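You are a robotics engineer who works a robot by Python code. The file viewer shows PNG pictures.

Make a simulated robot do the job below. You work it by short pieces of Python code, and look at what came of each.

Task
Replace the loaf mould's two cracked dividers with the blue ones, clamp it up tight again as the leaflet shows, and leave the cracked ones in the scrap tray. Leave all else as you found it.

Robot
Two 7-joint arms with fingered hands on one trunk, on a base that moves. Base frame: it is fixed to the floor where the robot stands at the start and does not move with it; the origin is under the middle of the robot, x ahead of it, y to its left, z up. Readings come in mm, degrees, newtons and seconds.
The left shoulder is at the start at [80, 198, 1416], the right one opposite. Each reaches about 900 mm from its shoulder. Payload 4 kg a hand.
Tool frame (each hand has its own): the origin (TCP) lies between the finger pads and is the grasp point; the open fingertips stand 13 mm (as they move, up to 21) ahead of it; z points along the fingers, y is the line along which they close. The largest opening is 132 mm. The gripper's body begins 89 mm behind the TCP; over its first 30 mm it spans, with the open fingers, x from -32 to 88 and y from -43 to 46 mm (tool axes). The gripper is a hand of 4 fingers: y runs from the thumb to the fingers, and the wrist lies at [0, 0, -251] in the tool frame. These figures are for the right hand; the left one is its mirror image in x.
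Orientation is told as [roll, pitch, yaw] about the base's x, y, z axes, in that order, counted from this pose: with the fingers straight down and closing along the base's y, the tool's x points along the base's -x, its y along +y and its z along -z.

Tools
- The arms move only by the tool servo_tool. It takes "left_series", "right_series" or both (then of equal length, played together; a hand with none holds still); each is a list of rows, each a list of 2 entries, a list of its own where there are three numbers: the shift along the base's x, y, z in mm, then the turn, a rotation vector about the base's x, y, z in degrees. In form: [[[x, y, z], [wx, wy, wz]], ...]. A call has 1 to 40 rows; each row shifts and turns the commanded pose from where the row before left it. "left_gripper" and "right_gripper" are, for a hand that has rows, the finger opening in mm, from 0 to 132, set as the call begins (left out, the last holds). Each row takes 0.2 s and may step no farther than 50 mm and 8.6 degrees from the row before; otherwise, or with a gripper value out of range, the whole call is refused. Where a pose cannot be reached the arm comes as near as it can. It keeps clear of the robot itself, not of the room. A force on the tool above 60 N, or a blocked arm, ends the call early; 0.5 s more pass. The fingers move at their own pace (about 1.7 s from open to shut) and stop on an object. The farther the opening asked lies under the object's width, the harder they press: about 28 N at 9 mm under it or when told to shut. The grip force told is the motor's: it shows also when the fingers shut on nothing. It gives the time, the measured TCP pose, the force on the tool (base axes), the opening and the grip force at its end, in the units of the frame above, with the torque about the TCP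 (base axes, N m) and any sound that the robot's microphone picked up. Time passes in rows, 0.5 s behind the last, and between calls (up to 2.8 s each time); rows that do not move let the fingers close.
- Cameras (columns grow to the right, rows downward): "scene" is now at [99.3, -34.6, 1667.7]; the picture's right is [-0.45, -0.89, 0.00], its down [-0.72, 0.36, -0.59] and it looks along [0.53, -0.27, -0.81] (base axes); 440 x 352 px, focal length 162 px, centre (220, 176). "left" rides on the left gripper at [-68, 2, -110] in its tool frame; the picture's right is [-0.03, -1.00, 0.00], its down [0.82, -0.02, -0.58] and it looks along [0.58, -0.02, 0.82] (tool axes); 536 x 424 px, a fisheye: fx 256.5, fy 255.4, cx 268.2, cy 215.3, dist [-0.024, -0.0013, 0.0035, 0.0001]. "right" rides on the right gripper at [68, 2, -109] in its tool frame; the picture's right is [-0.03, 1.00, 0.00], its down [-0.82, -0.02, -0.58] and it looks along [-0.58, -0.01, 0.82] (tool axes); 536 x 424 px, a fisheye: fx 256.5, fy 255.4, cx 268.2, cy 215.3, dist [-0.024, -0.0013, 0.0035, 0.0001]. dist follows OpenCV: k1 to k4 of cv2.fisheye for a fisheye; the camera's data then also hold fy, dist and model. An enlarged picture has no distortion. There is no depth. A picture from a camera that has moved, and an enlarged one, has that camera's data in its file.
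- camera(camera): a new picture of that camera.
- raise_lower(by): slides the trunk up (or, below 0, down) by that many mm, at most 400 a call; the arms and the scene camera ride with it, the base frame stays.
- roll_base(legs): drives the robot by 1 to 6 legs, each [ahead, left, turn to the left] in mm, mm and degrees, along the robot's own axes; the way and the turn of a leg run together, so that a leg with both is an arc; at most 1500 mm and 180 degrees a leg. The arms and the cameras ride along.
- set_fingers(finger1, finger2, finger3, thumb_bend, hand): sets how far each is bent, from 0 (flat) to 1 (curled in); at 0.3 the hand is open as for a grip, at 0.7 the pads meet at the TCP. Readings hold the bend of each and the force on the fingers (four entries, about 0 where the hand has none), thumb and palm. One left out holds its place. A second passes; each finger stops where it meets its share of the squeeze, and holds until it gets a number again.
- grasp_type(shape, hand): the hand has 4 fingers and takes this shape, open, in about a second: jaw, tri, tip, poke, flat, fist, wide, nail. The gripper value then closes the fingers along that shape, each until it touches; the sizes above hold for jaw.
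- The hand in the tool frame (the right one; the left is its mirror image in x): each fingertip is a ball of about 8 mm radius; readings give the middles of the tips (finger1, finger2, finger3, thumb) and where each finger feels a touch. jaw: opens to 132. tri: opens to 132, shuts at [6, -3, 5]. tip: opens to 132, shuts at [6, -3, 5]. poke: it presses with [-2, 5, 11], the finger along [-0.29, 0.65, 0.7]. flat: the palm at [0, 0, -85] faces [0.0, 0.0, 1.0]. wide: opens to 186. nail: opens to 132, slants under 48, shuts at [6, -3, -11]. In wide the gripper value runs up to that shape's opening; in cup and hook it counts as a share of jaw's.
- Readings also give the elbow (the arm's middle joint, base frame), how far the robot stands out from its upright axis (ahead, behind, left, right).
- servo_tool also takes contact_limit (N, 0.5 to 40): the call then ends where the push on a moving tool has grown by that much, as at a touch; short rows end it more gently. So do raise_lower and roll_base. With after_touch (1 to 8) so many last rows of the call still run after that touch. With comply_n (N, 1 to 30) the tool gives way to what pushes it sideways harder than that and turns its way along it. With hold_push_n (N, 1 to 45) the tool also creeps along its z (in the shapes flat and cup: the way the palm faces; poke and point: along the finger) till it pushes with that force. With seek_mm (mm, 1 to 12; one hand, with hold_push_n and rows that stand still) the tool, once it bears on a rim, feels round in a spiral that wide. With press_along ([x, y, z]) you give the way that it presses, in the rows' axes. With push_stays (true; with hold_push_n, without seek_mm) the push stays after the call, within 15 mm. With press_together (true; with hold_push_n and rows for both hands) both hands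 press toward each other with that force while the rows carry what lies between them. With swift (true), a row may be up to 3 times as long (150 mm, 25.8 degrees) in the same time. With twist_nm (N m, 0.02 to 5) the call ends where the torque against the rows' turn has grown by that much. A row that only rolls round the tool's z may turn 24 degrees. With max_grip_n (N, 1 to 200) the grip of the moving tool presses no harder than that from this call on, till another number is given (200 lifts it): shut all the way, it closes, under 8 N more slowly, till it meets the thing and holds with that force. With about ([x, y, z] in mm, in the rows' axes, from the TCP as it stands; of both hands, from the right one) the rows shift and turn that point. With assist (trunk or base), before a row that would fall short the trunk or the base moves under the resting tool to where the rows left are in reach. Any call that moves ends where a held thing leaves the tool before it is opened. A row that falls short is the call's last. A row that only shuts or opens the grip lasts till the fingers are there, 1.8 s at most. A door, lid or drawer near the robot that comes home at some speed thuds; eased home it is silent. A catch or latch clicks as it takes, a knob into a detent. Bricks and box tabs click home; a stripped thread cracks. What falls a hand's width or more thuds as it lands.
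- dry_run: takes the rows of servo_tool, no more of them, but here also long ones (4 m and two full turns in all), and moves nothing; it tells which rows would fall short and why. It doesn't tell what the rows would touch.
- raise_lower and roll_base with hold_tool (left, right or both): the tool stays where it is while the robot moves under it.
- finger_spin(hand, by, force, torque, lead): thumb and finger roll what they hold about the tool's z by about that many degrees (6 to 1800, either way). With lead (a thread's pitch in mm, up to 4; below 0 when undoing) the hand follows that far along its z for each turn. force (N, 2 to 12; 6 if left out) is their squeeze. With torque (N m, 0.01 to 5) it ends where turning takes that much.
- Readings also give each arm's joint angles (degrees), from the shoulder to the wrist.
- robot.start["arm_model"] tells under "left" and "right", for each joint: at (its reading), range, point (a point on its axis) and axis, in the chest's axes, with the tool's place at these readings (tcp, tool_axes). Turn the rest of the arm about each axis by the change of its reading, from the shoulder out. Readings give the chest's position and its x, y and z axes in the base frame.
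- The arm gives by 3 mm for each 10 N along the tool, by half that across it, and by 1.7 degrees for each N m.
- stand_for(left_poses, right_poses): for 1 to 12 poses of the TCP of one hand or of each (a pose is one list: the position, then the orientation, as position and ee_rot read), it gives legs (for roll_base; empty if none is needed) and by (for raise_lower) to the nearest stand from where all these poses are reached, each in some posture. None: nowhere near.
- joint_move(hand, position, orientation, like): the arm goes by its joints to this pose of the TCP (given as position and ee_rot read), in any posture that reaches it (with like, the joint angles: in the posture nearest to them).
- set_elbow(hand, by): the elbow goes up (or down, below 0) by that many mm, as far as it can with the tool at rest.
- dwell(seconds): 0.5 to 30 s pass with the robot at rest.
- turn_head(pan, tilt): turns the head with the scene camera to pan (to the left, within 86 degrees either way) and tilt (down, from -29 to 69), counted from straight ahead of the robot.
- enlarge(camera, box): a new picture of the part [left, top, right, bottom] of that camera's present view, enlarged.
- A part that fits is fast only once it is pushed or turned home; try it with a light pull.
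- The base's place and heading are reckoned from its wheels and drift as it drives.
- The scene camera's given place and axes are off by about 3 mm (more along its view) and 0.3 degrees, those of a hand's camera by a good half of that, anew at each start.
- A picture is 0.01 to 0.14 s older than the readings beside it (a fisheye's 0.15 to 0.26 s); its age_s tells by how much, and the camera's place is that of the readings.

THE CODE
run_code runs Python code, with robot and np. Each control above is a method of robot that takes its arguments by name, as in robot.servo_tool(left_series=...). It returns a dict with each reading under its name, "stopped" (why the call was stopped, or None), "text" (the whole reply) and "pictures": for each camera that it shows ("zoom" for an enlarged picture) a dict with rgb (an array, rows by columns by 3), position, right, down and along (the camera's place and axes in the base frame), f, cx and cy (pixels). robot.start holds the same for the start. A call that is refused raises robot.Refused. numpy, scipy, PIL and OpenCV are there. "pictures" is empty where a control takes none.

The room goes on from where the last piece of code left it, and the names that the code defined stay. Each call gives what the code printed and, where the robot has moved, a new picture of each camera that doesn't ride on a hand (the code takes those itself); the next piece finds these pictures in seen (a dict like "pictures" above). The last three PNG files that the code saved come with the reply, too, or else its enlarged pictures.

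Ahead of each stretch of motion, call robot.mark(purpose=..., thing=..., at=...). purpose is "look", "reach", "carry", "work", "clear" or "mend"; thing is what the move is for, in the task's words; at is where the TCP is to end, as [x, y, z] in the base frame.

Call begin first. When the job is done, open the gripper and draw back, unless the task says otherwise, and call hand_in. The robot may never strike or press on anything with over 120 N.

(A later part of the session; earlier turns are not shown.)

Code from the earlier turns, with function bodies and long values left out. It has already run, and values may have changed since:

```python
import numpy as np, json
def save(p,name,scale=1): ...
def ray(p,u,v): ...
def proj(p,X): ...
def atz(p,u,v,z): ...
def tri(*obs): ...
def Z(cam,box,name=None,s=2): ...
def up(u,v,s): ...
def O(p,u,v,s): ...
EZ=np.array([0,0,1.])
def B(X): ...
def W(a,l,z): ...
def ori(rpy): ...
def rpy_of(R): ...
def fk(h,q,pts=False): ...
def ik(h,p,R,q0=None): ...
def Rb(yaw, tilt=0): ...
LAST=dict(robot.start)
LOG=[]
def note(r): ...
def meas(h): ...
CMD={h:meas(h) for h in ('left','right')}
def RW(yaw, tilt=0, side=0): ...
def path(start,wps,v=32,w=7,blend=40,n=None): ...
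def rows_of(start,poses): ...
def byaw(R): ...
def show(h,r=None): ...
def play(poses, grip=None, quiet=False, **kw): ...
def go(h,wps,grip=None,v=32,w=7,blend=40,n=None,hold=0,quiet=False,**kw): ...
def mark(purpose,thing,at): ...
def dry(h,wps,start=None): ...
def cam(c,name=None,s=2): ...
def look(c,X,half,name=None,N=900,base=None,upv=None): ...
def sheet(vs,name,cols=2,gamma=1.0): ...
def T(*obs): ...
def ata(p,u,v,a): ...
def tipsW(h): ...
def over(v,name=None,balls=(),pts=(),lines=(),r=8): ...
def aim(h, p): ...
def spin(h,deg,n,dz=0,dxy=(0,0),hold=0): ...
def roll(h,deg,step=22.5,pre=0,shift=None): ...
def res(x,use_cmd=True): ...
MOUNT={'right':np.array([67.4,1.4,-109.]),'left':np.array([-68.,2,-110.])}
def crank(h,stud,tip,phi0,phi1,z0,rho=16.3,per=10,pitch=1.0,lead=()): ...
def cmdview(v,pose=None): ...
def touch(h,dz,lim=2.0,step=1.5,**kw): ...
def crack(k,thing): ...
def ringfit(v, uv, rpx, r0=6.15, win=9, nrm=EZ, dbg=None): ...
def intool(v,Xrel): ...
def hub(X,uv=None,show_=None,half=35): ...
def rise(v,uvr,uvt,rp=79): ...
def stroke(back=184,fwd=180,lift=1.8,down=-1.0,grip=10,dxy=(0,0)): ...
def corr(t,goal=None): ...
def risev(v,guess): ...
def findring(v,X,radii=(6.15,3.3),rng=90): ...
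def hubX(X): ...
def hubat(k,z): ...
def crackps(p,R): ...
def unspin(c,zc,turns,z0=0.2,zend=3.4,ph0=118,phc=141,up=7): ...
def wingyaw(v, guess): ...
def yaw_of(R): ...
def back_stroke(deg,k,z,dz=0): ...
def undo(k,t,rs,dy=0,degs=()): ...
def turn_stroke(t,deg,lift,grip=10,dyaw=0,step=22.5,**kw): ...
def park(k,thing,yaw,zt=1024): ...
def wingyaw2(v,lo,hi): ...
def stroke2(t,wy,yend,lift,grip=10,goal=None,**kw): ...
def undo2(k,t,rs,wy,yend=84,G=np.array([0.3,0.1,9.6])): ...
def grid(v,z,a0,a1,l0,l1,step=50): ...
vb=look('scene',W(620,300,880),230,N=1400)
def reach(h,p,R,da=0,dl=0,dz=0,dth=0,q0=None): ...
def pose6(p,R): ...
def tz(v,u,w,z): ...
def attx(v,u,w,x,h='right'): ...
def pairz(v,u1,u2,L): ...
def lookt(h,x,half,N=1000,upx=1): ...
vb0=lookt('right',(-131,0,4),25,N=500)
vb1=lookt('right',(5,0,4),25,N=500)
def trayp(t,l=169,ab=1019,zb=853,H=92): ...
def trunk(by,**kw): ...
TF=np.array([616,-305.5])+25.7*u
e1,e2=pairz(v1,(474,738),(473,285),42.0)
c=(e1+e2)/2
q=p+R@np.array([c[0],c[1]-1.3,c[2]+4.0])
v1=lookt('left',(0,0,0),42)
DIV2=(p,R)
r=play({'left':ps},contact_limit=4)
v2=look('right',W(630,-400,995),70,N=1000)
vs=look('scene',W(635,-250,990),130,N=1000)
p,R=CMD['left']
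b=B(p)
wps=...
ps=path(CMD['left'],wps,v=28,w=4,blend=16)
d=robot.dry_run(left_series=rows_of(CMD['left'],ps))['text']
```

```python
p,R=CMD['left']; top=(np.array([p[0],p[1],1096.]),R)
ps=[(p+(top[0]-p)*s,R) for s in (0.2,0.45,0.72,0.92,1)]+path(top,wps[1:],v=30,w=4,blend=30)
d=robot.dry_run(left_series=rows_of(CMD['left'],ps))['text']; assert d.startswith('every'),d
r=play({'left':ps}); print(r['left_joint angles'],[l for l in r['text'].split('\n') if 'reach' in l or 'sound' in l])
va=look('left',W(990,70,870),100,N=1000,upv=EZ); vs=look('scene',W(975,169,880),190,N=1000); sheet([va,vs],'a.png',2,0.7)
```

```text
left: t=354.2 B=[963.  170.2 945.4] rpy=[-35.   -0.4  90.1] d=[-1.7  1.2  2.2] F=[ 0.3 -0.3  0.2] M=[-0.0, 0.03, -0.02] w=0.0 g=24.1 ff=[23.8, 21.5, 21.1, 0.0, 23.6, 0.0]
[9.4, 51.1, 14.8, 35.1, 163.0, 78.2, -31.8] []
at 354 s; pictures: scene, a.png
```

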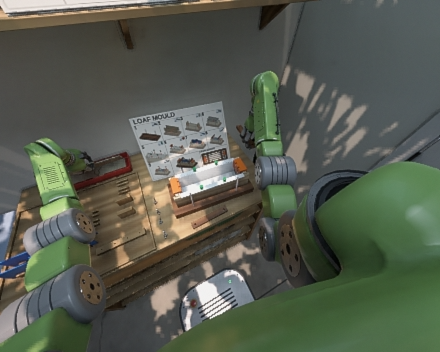

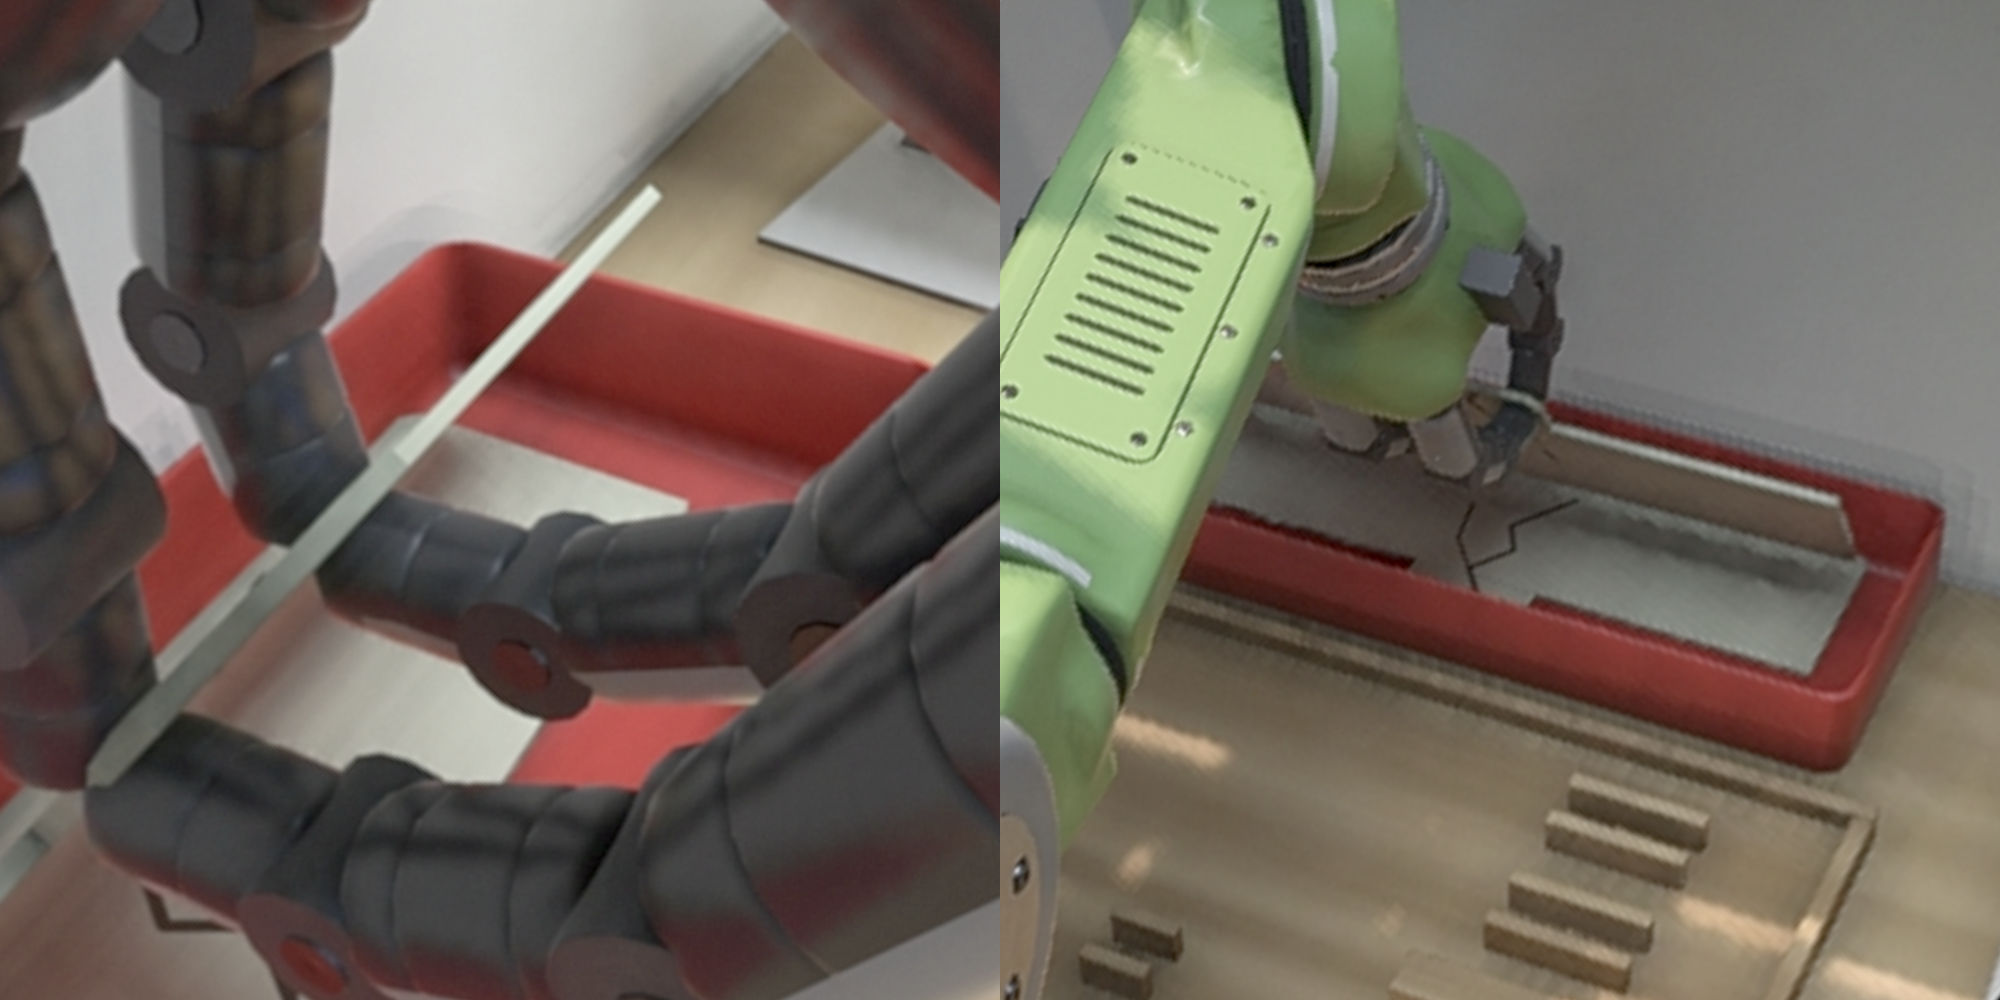

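```python
p,R=CMD['left']
r=play({'left':[(p+W(4*min(1,d/6),0,-d),R) for d in (3,6,9,11.5,13.5,15)]},contact_limit=2.0)
mark('clear','cracked divider (far)',W(940,169,945))
r=play({'left':[CMD['left']]*5},{'left':60})
p,R=CMD['left']
r=play({'left':[(p+W(-d,0,d*0.35),R) for d in (5,11,19,28)]})
print([l for x in LOG[-3:] for l in x['text'].split('\n') if 'sound' in l or 'heard' in l], LAST['left_finger forces'])
va=look('left',W(975,120,855),110,N=1000,upv=EZ); vs=look('scene',W(975,169,880),190,N=1000); sheet([va,vs],'a.png',2,0.8)
VB=look('scene',W(622,330,910),160,N=1400); save(VB,'b.png')
```

```text
left: t=356.2 B=[966.9 168.7 930.5] rpy=[-35.1  -0.5  90.1] d=[0. 0. 0.] F=[-1.4  0.7  1.1] M=[0.02, -0.02, 0.04] w=0.0 g=24.2 ff=[23.7, 21.6, 21.8, 0.0, 23.6, 0.1] STOP:stopped in row 6 (left hand): the force on the tool changed by as much as was asked; the commanded pose now lies on the row's line, as far along as the tool got
left: t=358.6 B=[967.2 168.9 930.2] rpy=[-35.1  -0.5  90.1] d=[ 0.3  0.1 -0.3] F=[-0.3  1.  -0.2] M=[-0.01, 0.01, 0.0] w=59.3 g=0.0 ff=[0.0, 0.1, 0.0, 0.0, 0.0, 0.1]
left: t=360.5 B=[940.4 168.9 942.9] rpy=[-34.9  -0.2  89.7] d=[1.5 0.2 2.6] F=[ 0.3 -0.4 -0.4] M=[-0.01, 0.01, 0.0] w=59.3 g=0.1 ff=[0.0, 0.0, 0.0, 0.0, 0.0, 0.0]
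[] [0.0, 0.0, 0.0, 0.0, 0.0, 0.0]
at 361 s; pictures: scene, a.png, b.png
```

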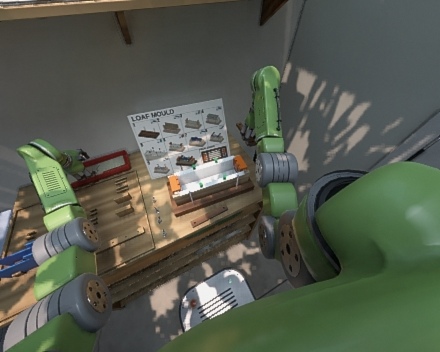

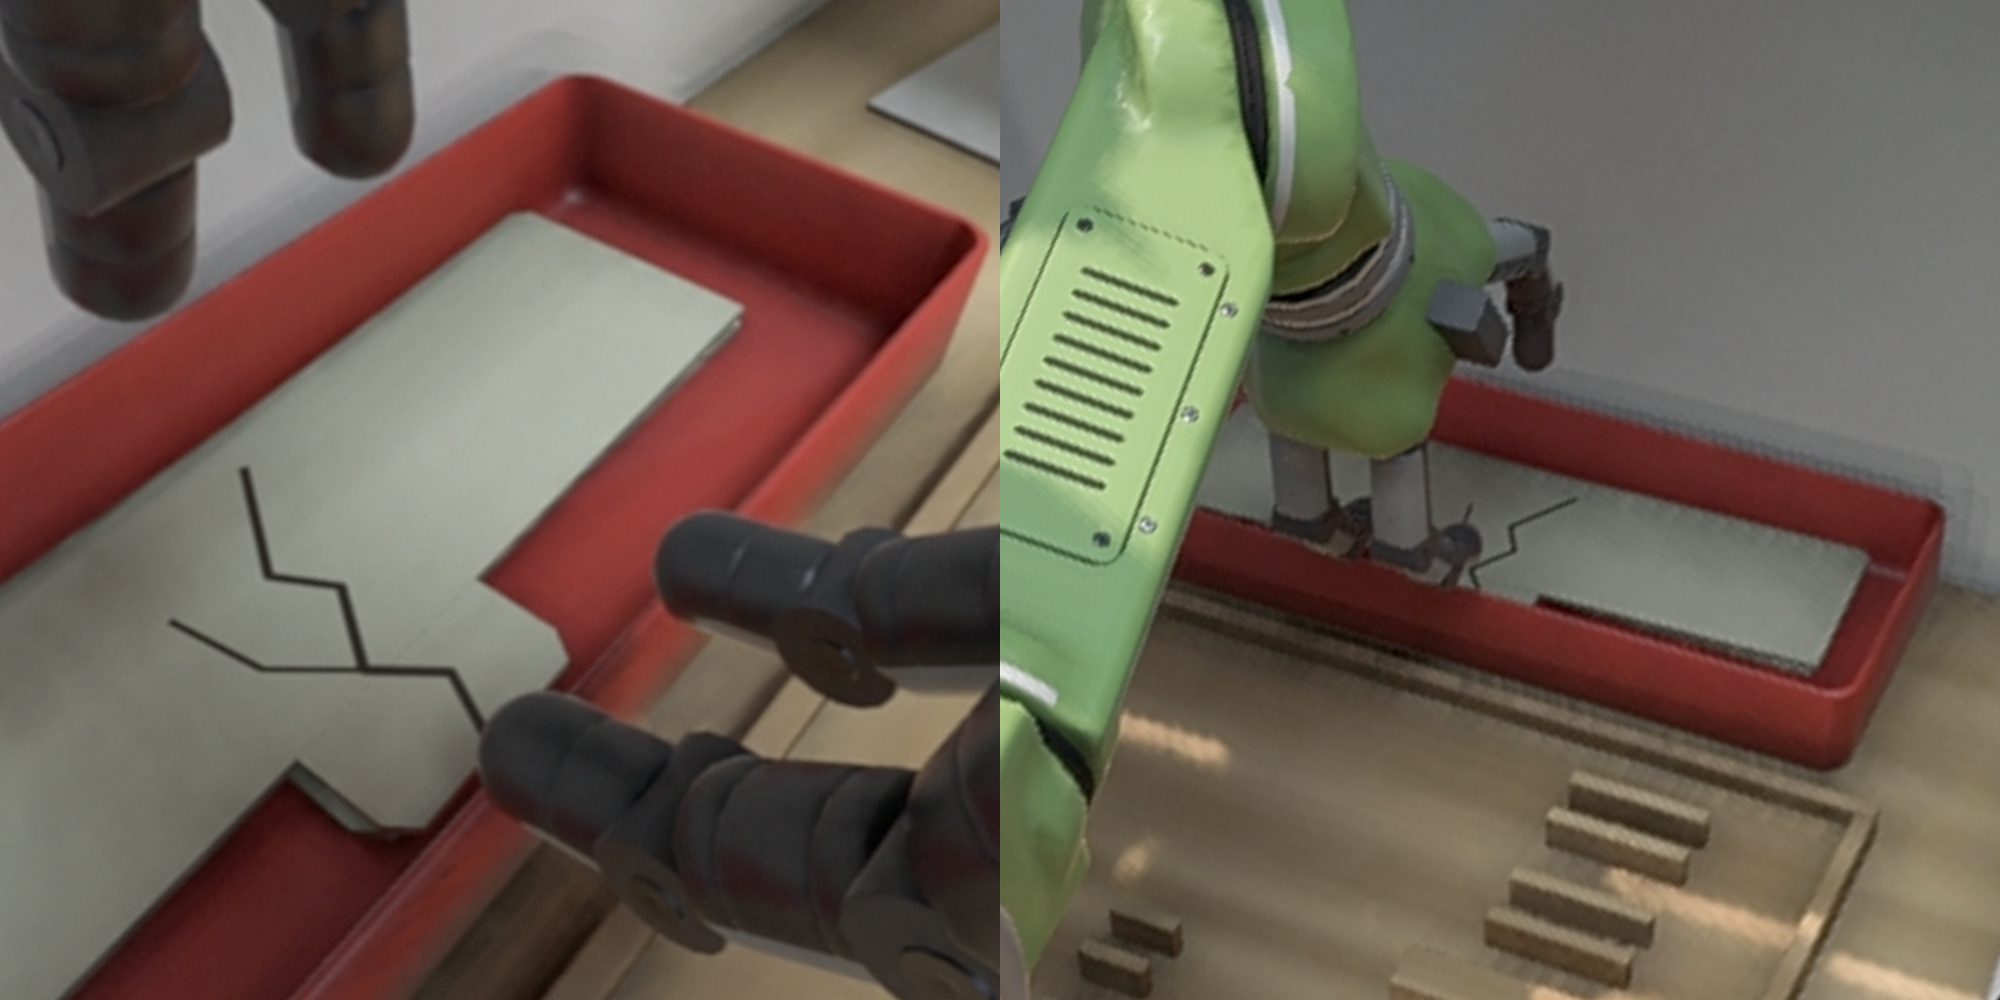

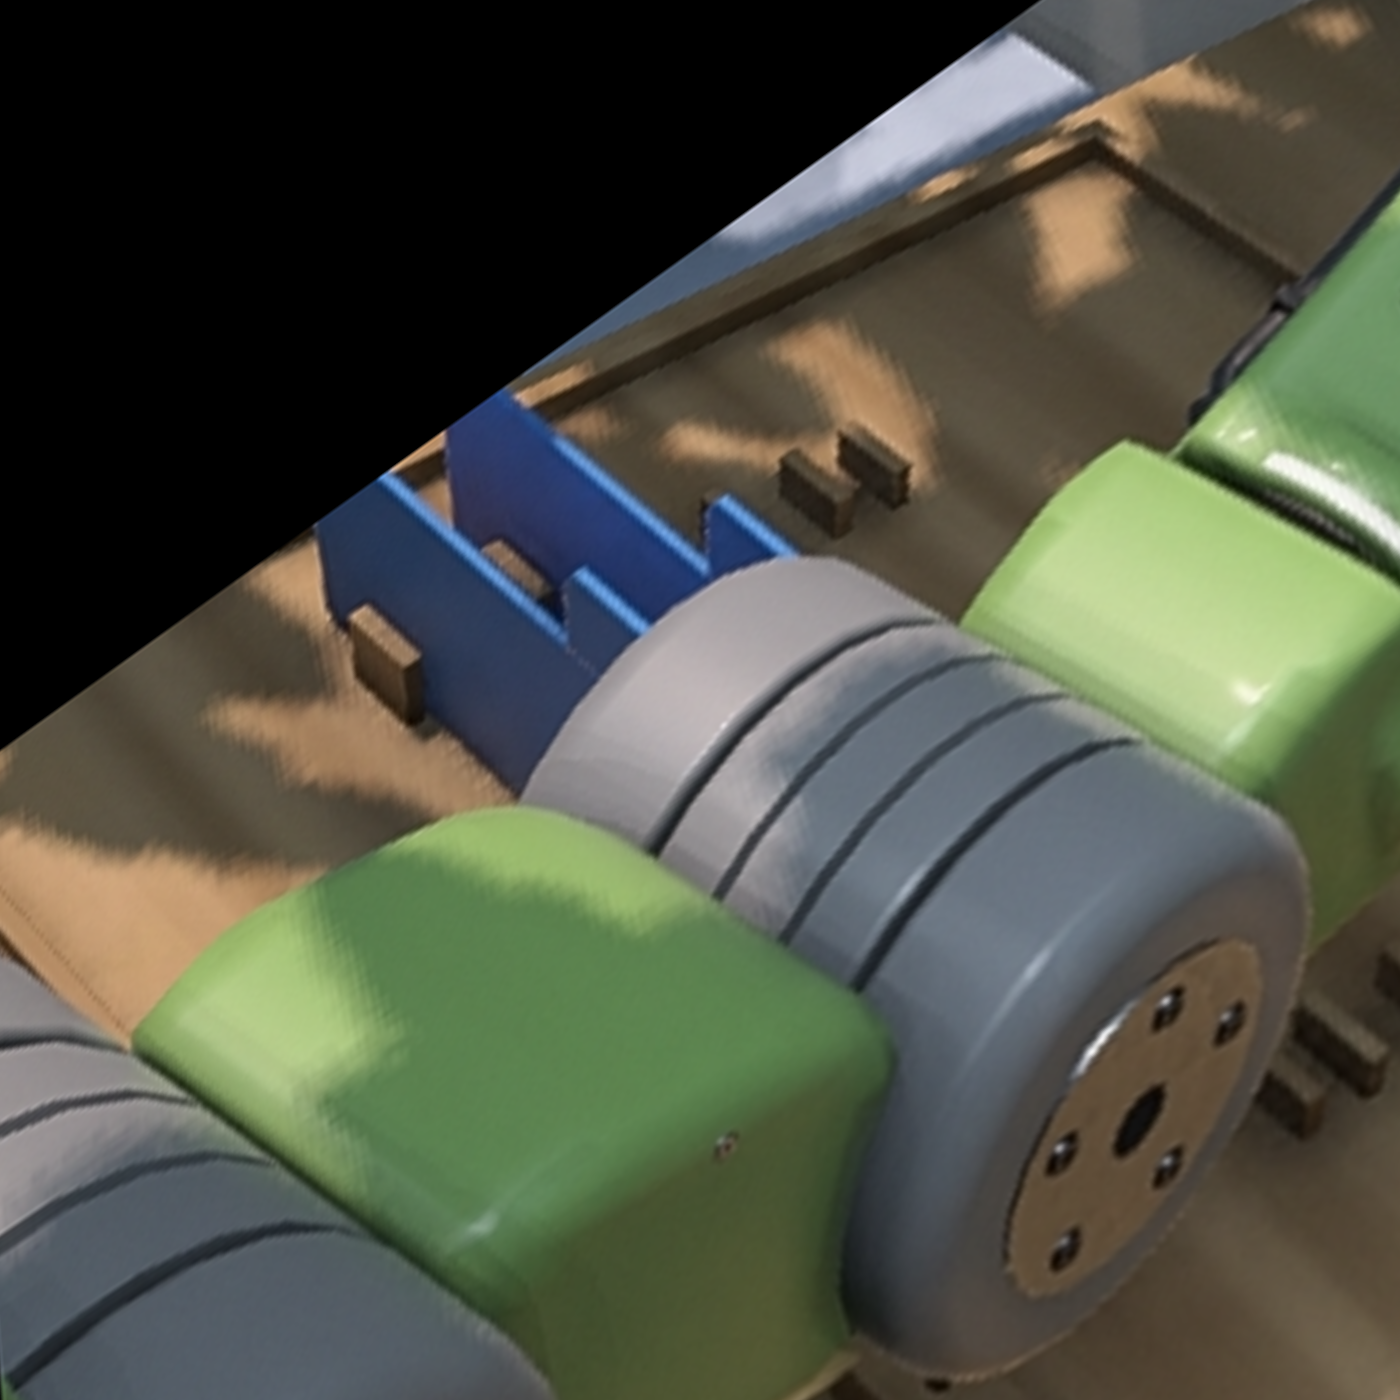

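```python
for z in (949,):
    P=[B(atz(vb,740,520,z)),B(atz(VB,722,497,z)),B(atz(vb,641,587,z)),B(atz(VB,581,570,z))]; print(z,P)
BF=(P[0]+P[1])/2+np.array([5,-3,0]); BN=(P[2]+P[3])/2+np.array([5,-3,0]); print(BF,BN)
wps=[(W(880,185,1000),RW(90,28)),(W(BF[0]+12,BF[1]-8,1005),RW(90,1)),(W(BF[0],BF[1],975),RW(90))]
ps=path(CMD['left'],wps,v=36,w=5,blend=40); ps+=[ps[-1]]*3
d=robot.dry_run(left_series=rows_of(CMD['left'],ps))['text']; print(d[:160],len(ps)); assert d.startswith('every')
mark('reach','blue divider (first)',W(BF[0],BF[1],950))
r=play({'left':ps},{'left':18}); print(r['left_joint angles'])
v1=lookt('left',(0,10,22),48); v2=lookt('left',(120,10,60),60); sheet([v1,v2],'a.png',2,0.8)
```

```text
949 [array([642. , 306.4, 949. ]), array([641.8, 346.9, 949. ]), array([601.1, 305.6, 949. ]), array([601.9, 346.9, 949. ])]
[646.9 323.6 949. ] [606.5 323.3 949. ]
every row is in reach
left fingertips at the last pose, as now bent (base frame): [[696.0, 71.0, 972.0], [681.0, 38.0, 972.0], [751.0, 7.0, 972.0], [765.0, 40.0 16
left: t=363.8 B=[647.2 324.2 976.4] rpy=[-0.2  0.5 90.1] d=[0.3 0.5 1.4] F=[0.2 0.7 0.4] M=[0.02, -0.0, 0.03] w=17.0 g=0.1 ff=[0.1, 0.1, 0.1, 0.0, 0.0, 0.1]
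[31.1, 11.3, 74.8, 28.3, 116.8, 152.2, -94.1]
at 364 s; pictures: scene, a.png
```

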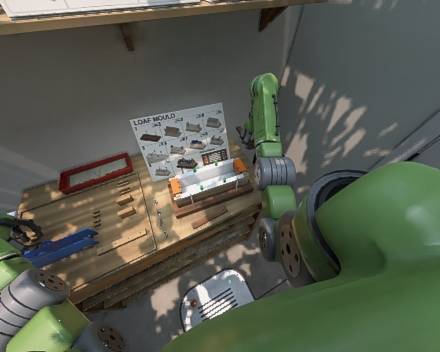

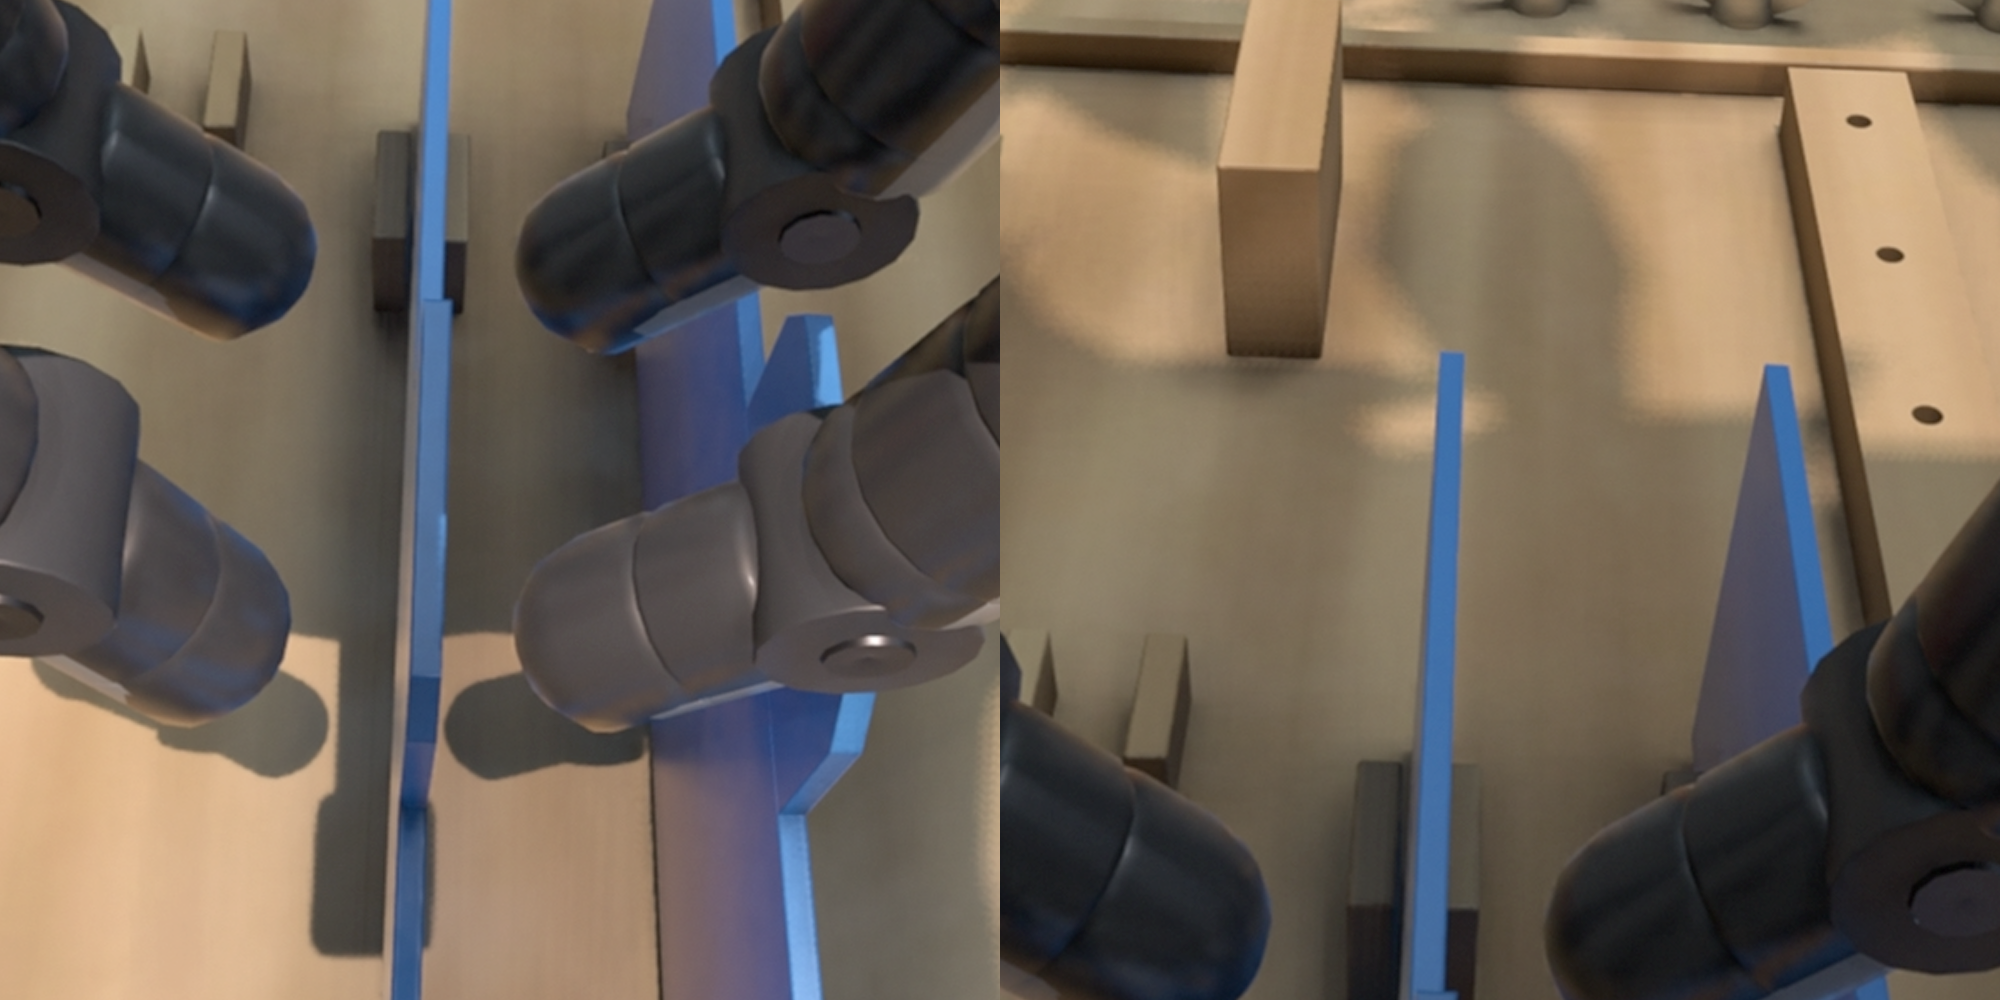

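```python
e1,e2=pairz(v1,(426,677),(438,300),41.7); print(e1,e2)
c=(e1+e2)/2
def atzt(v,u,w,z):
    d=v['tool'][1].T@ray(v,u,w)[1]; m=np.array(MOUNT[v['cam']]); return m+d*(z-m[2])/d[2]
E=atzt(v2,453,353,c[2]+26); print('end',E, 'near end',atzt(v2,776,365,c[2]+26),'near tab',atzt(v1,820,316,c[2]), 'tabbase',atzt(v1,414,808,c[2]+26))
p,R=CMD['left']; q=p+R@np.array([c[0],c[1]-1.3-0.8,c[2]+4.0]); print(B(q))
assert abs(c[0])<7 and 18<c[2]<36
```

```text
[-17.4   3.7  22. ] [24.3  4.  22. ]
end [135.1   4.1  48. ] near end [135.2  43.7  48. ] near tab [24.  44.3 22. ] tabbase [-22.1   3.1  48. ]
[645.1 320.2 949. ]
at 364 s; pictures: none, as the robot has not moved
```

```python
R2=RW(90)
ps=[(p+(q-p)*np.array([min(1,s*2),min(1,s*2),s]),R2) for s in (0.22,0.5,0.76,0.93,1,1)]
r=play({'left':ps}); assert not r['stopped'] and max(r['left_finger forces'])<1
r=play({'left':[CMD['left']]*4},{'left':0},max_grip_n=24); print(LAST['left_touch'])
v1=lookt('left',(0,0,0),42); v2=lookt('left',(120,0,30),42); sheet([v1,v2],'a.png',2,0.8)
```

```text
left: t=365.6 B=[647.5 320.6 950.1] rpy=[-0.2  0.5 90.1] d=[2.3 0.3 1.1] F=[ 0.9 -0.1  0.4] M=[0.02, -0.01, 0.02] w=17.0 g=0.0 ff=[0.0, 0.1, 0.1, 0.1, 0.0, 0.0]
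left: t=367.2 B=[647.4 320.7 949.8] rpy=[-0.1  0.4 90.1] d=[2.3 0.4 0.8] F=[ 0.6 -0.2 -0.5] M=[0.02, 0.05, -0.08] w=0.0 g=24.3 ff=[22.2, 22.0, 19.6, 0.0, 24.6, 0.1]
[[-18.0, 3.2, 5.2], [18.0, 3.0, 4.2], [17.8, -0.1, 4.8], [-18.8, 0.0, 5.6]]
at 367 s; pictures: scene, a.png
```

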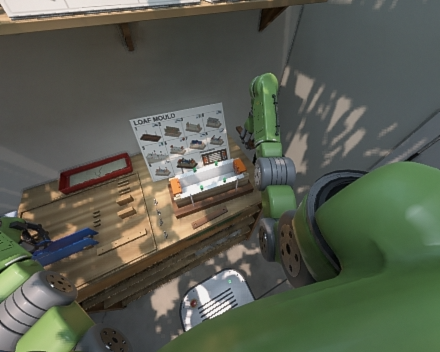

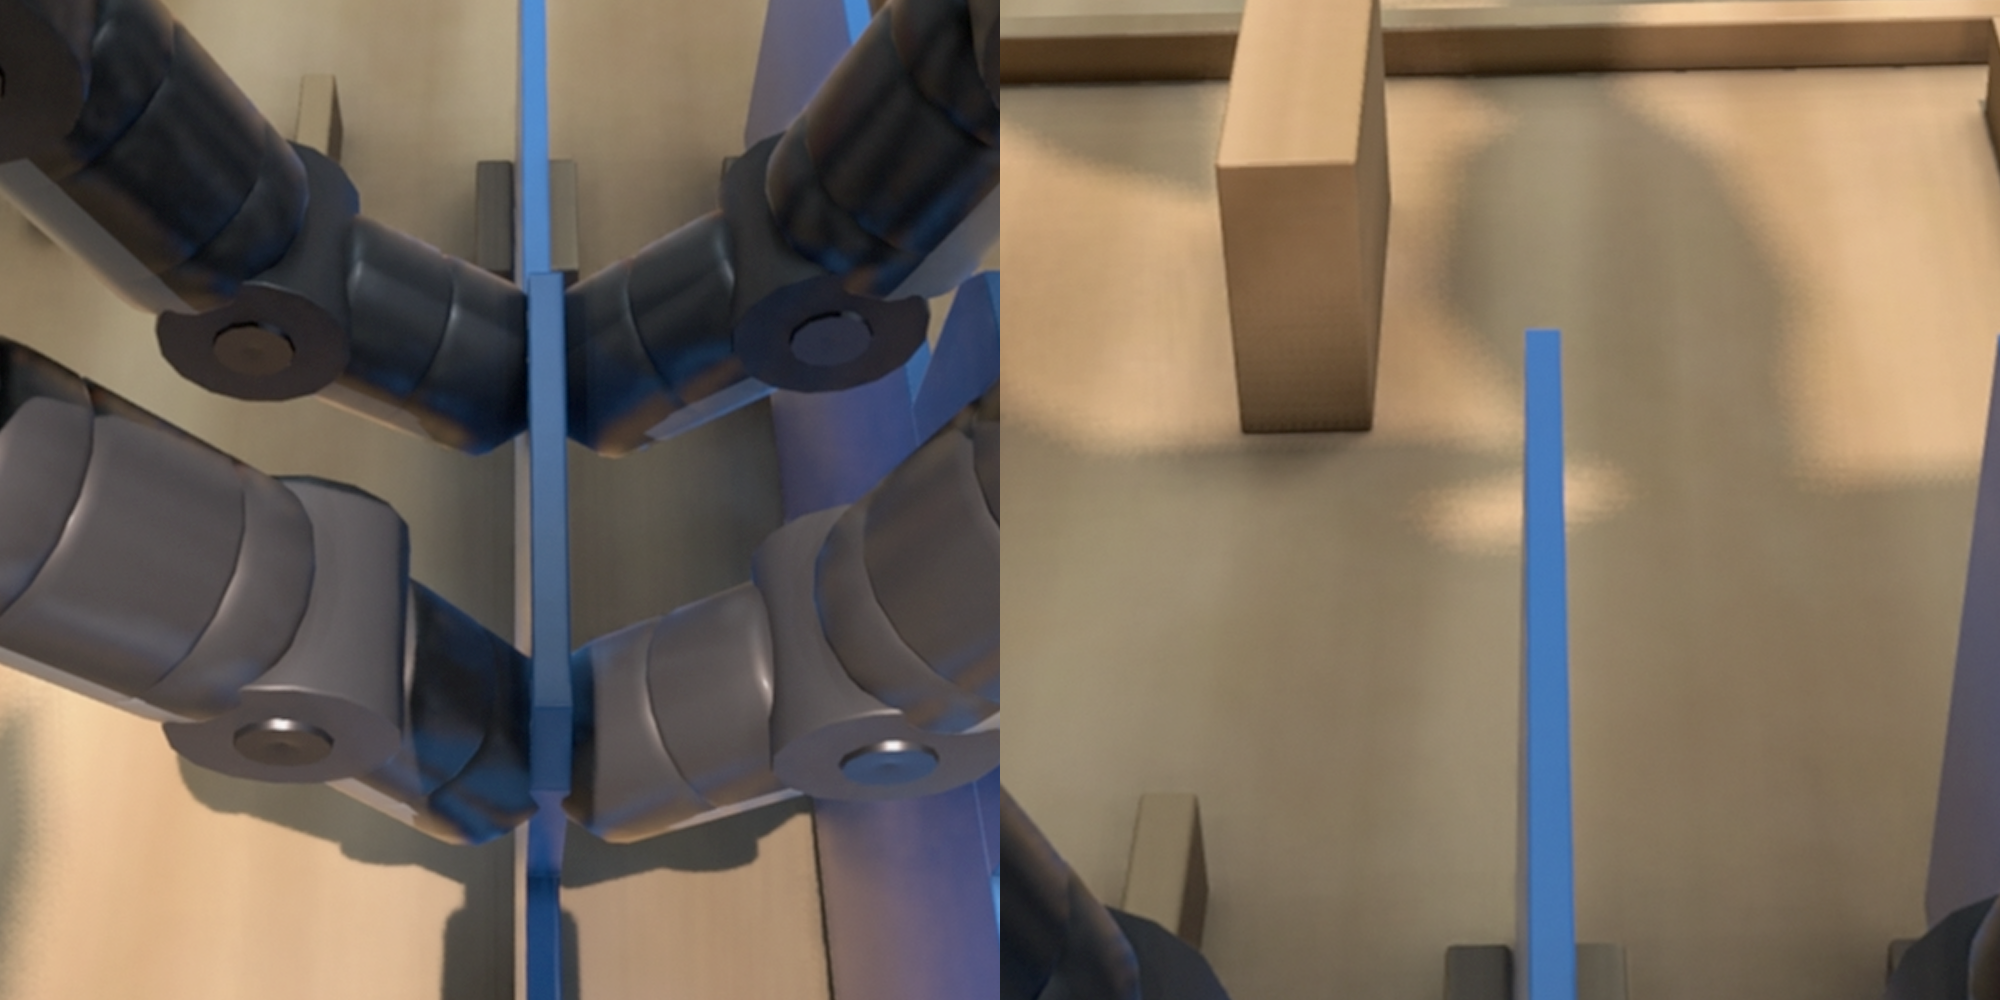

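```python
mark('carry','blue divider (first)',DIV2[0])
print(LAST['trunk travel left (down, up)'])
up=min(176,LAST['trunk travel left (down, up)'][1])
r=trunk(up); print(LAST['chest position'],LAST['left_touch'],LAST['left_finger forces'])
v1=lookt('left',(0,0,0),42); v2=lookt('left',(120,0,30),42); sheet([v1,v2],'a.png',2,0.8)
vc0=lookt('right',(-131,0,4),25,N=500); vc1=lookt('right',(5,0,4),25,N=500); sheet([vb0,vb1,vc0,vc1],'b.png',4,0.8)
VM=look('scene',W(625,-305,975),190,N=1800); save(VM,'c.png')
```

```text
[-685.0, 155.0]
left: t=369.6 B=[ 645.6  322.1 1105. ] rpy=[ 0.   0.4 90. ] d=[0.5 1.8 1. ] F=[-0.6  0.1 -1. ] M=[-0.01, -0.0, 0.03] w=0.0 g=24.0 ff=[23.0, 21.5, 21.0, 0.1, 23.6, 0.0]
right: t=369.6 B=[ 680.5 -548.8 1165.4] rpy=[-0.   0.1 -4.9] d=[ 1.4  0.4 -1.7] F=[-1.2  0.2 -0.3] M=[0.03, 0.03, -0.02] w=20.1 g=20.7 ff=[19.1, 18.8, 16.8, 0.0, 21.1, 0.0]
chest 152.79999999999995 [-840.0, 0.0]
[79.3, -170.1, 1428.3] [[-18.0, 2.9, 4.6], [18.9, 2.4, 3.6], [18.3, 0.1, 4.2], [-18.4, -0.4, 5.1]] [23.0, 21.5, 21.0, 0.1, 23.6, 0.0]
at 370 s; pictures: scene, a.png, b.png, c.png
```

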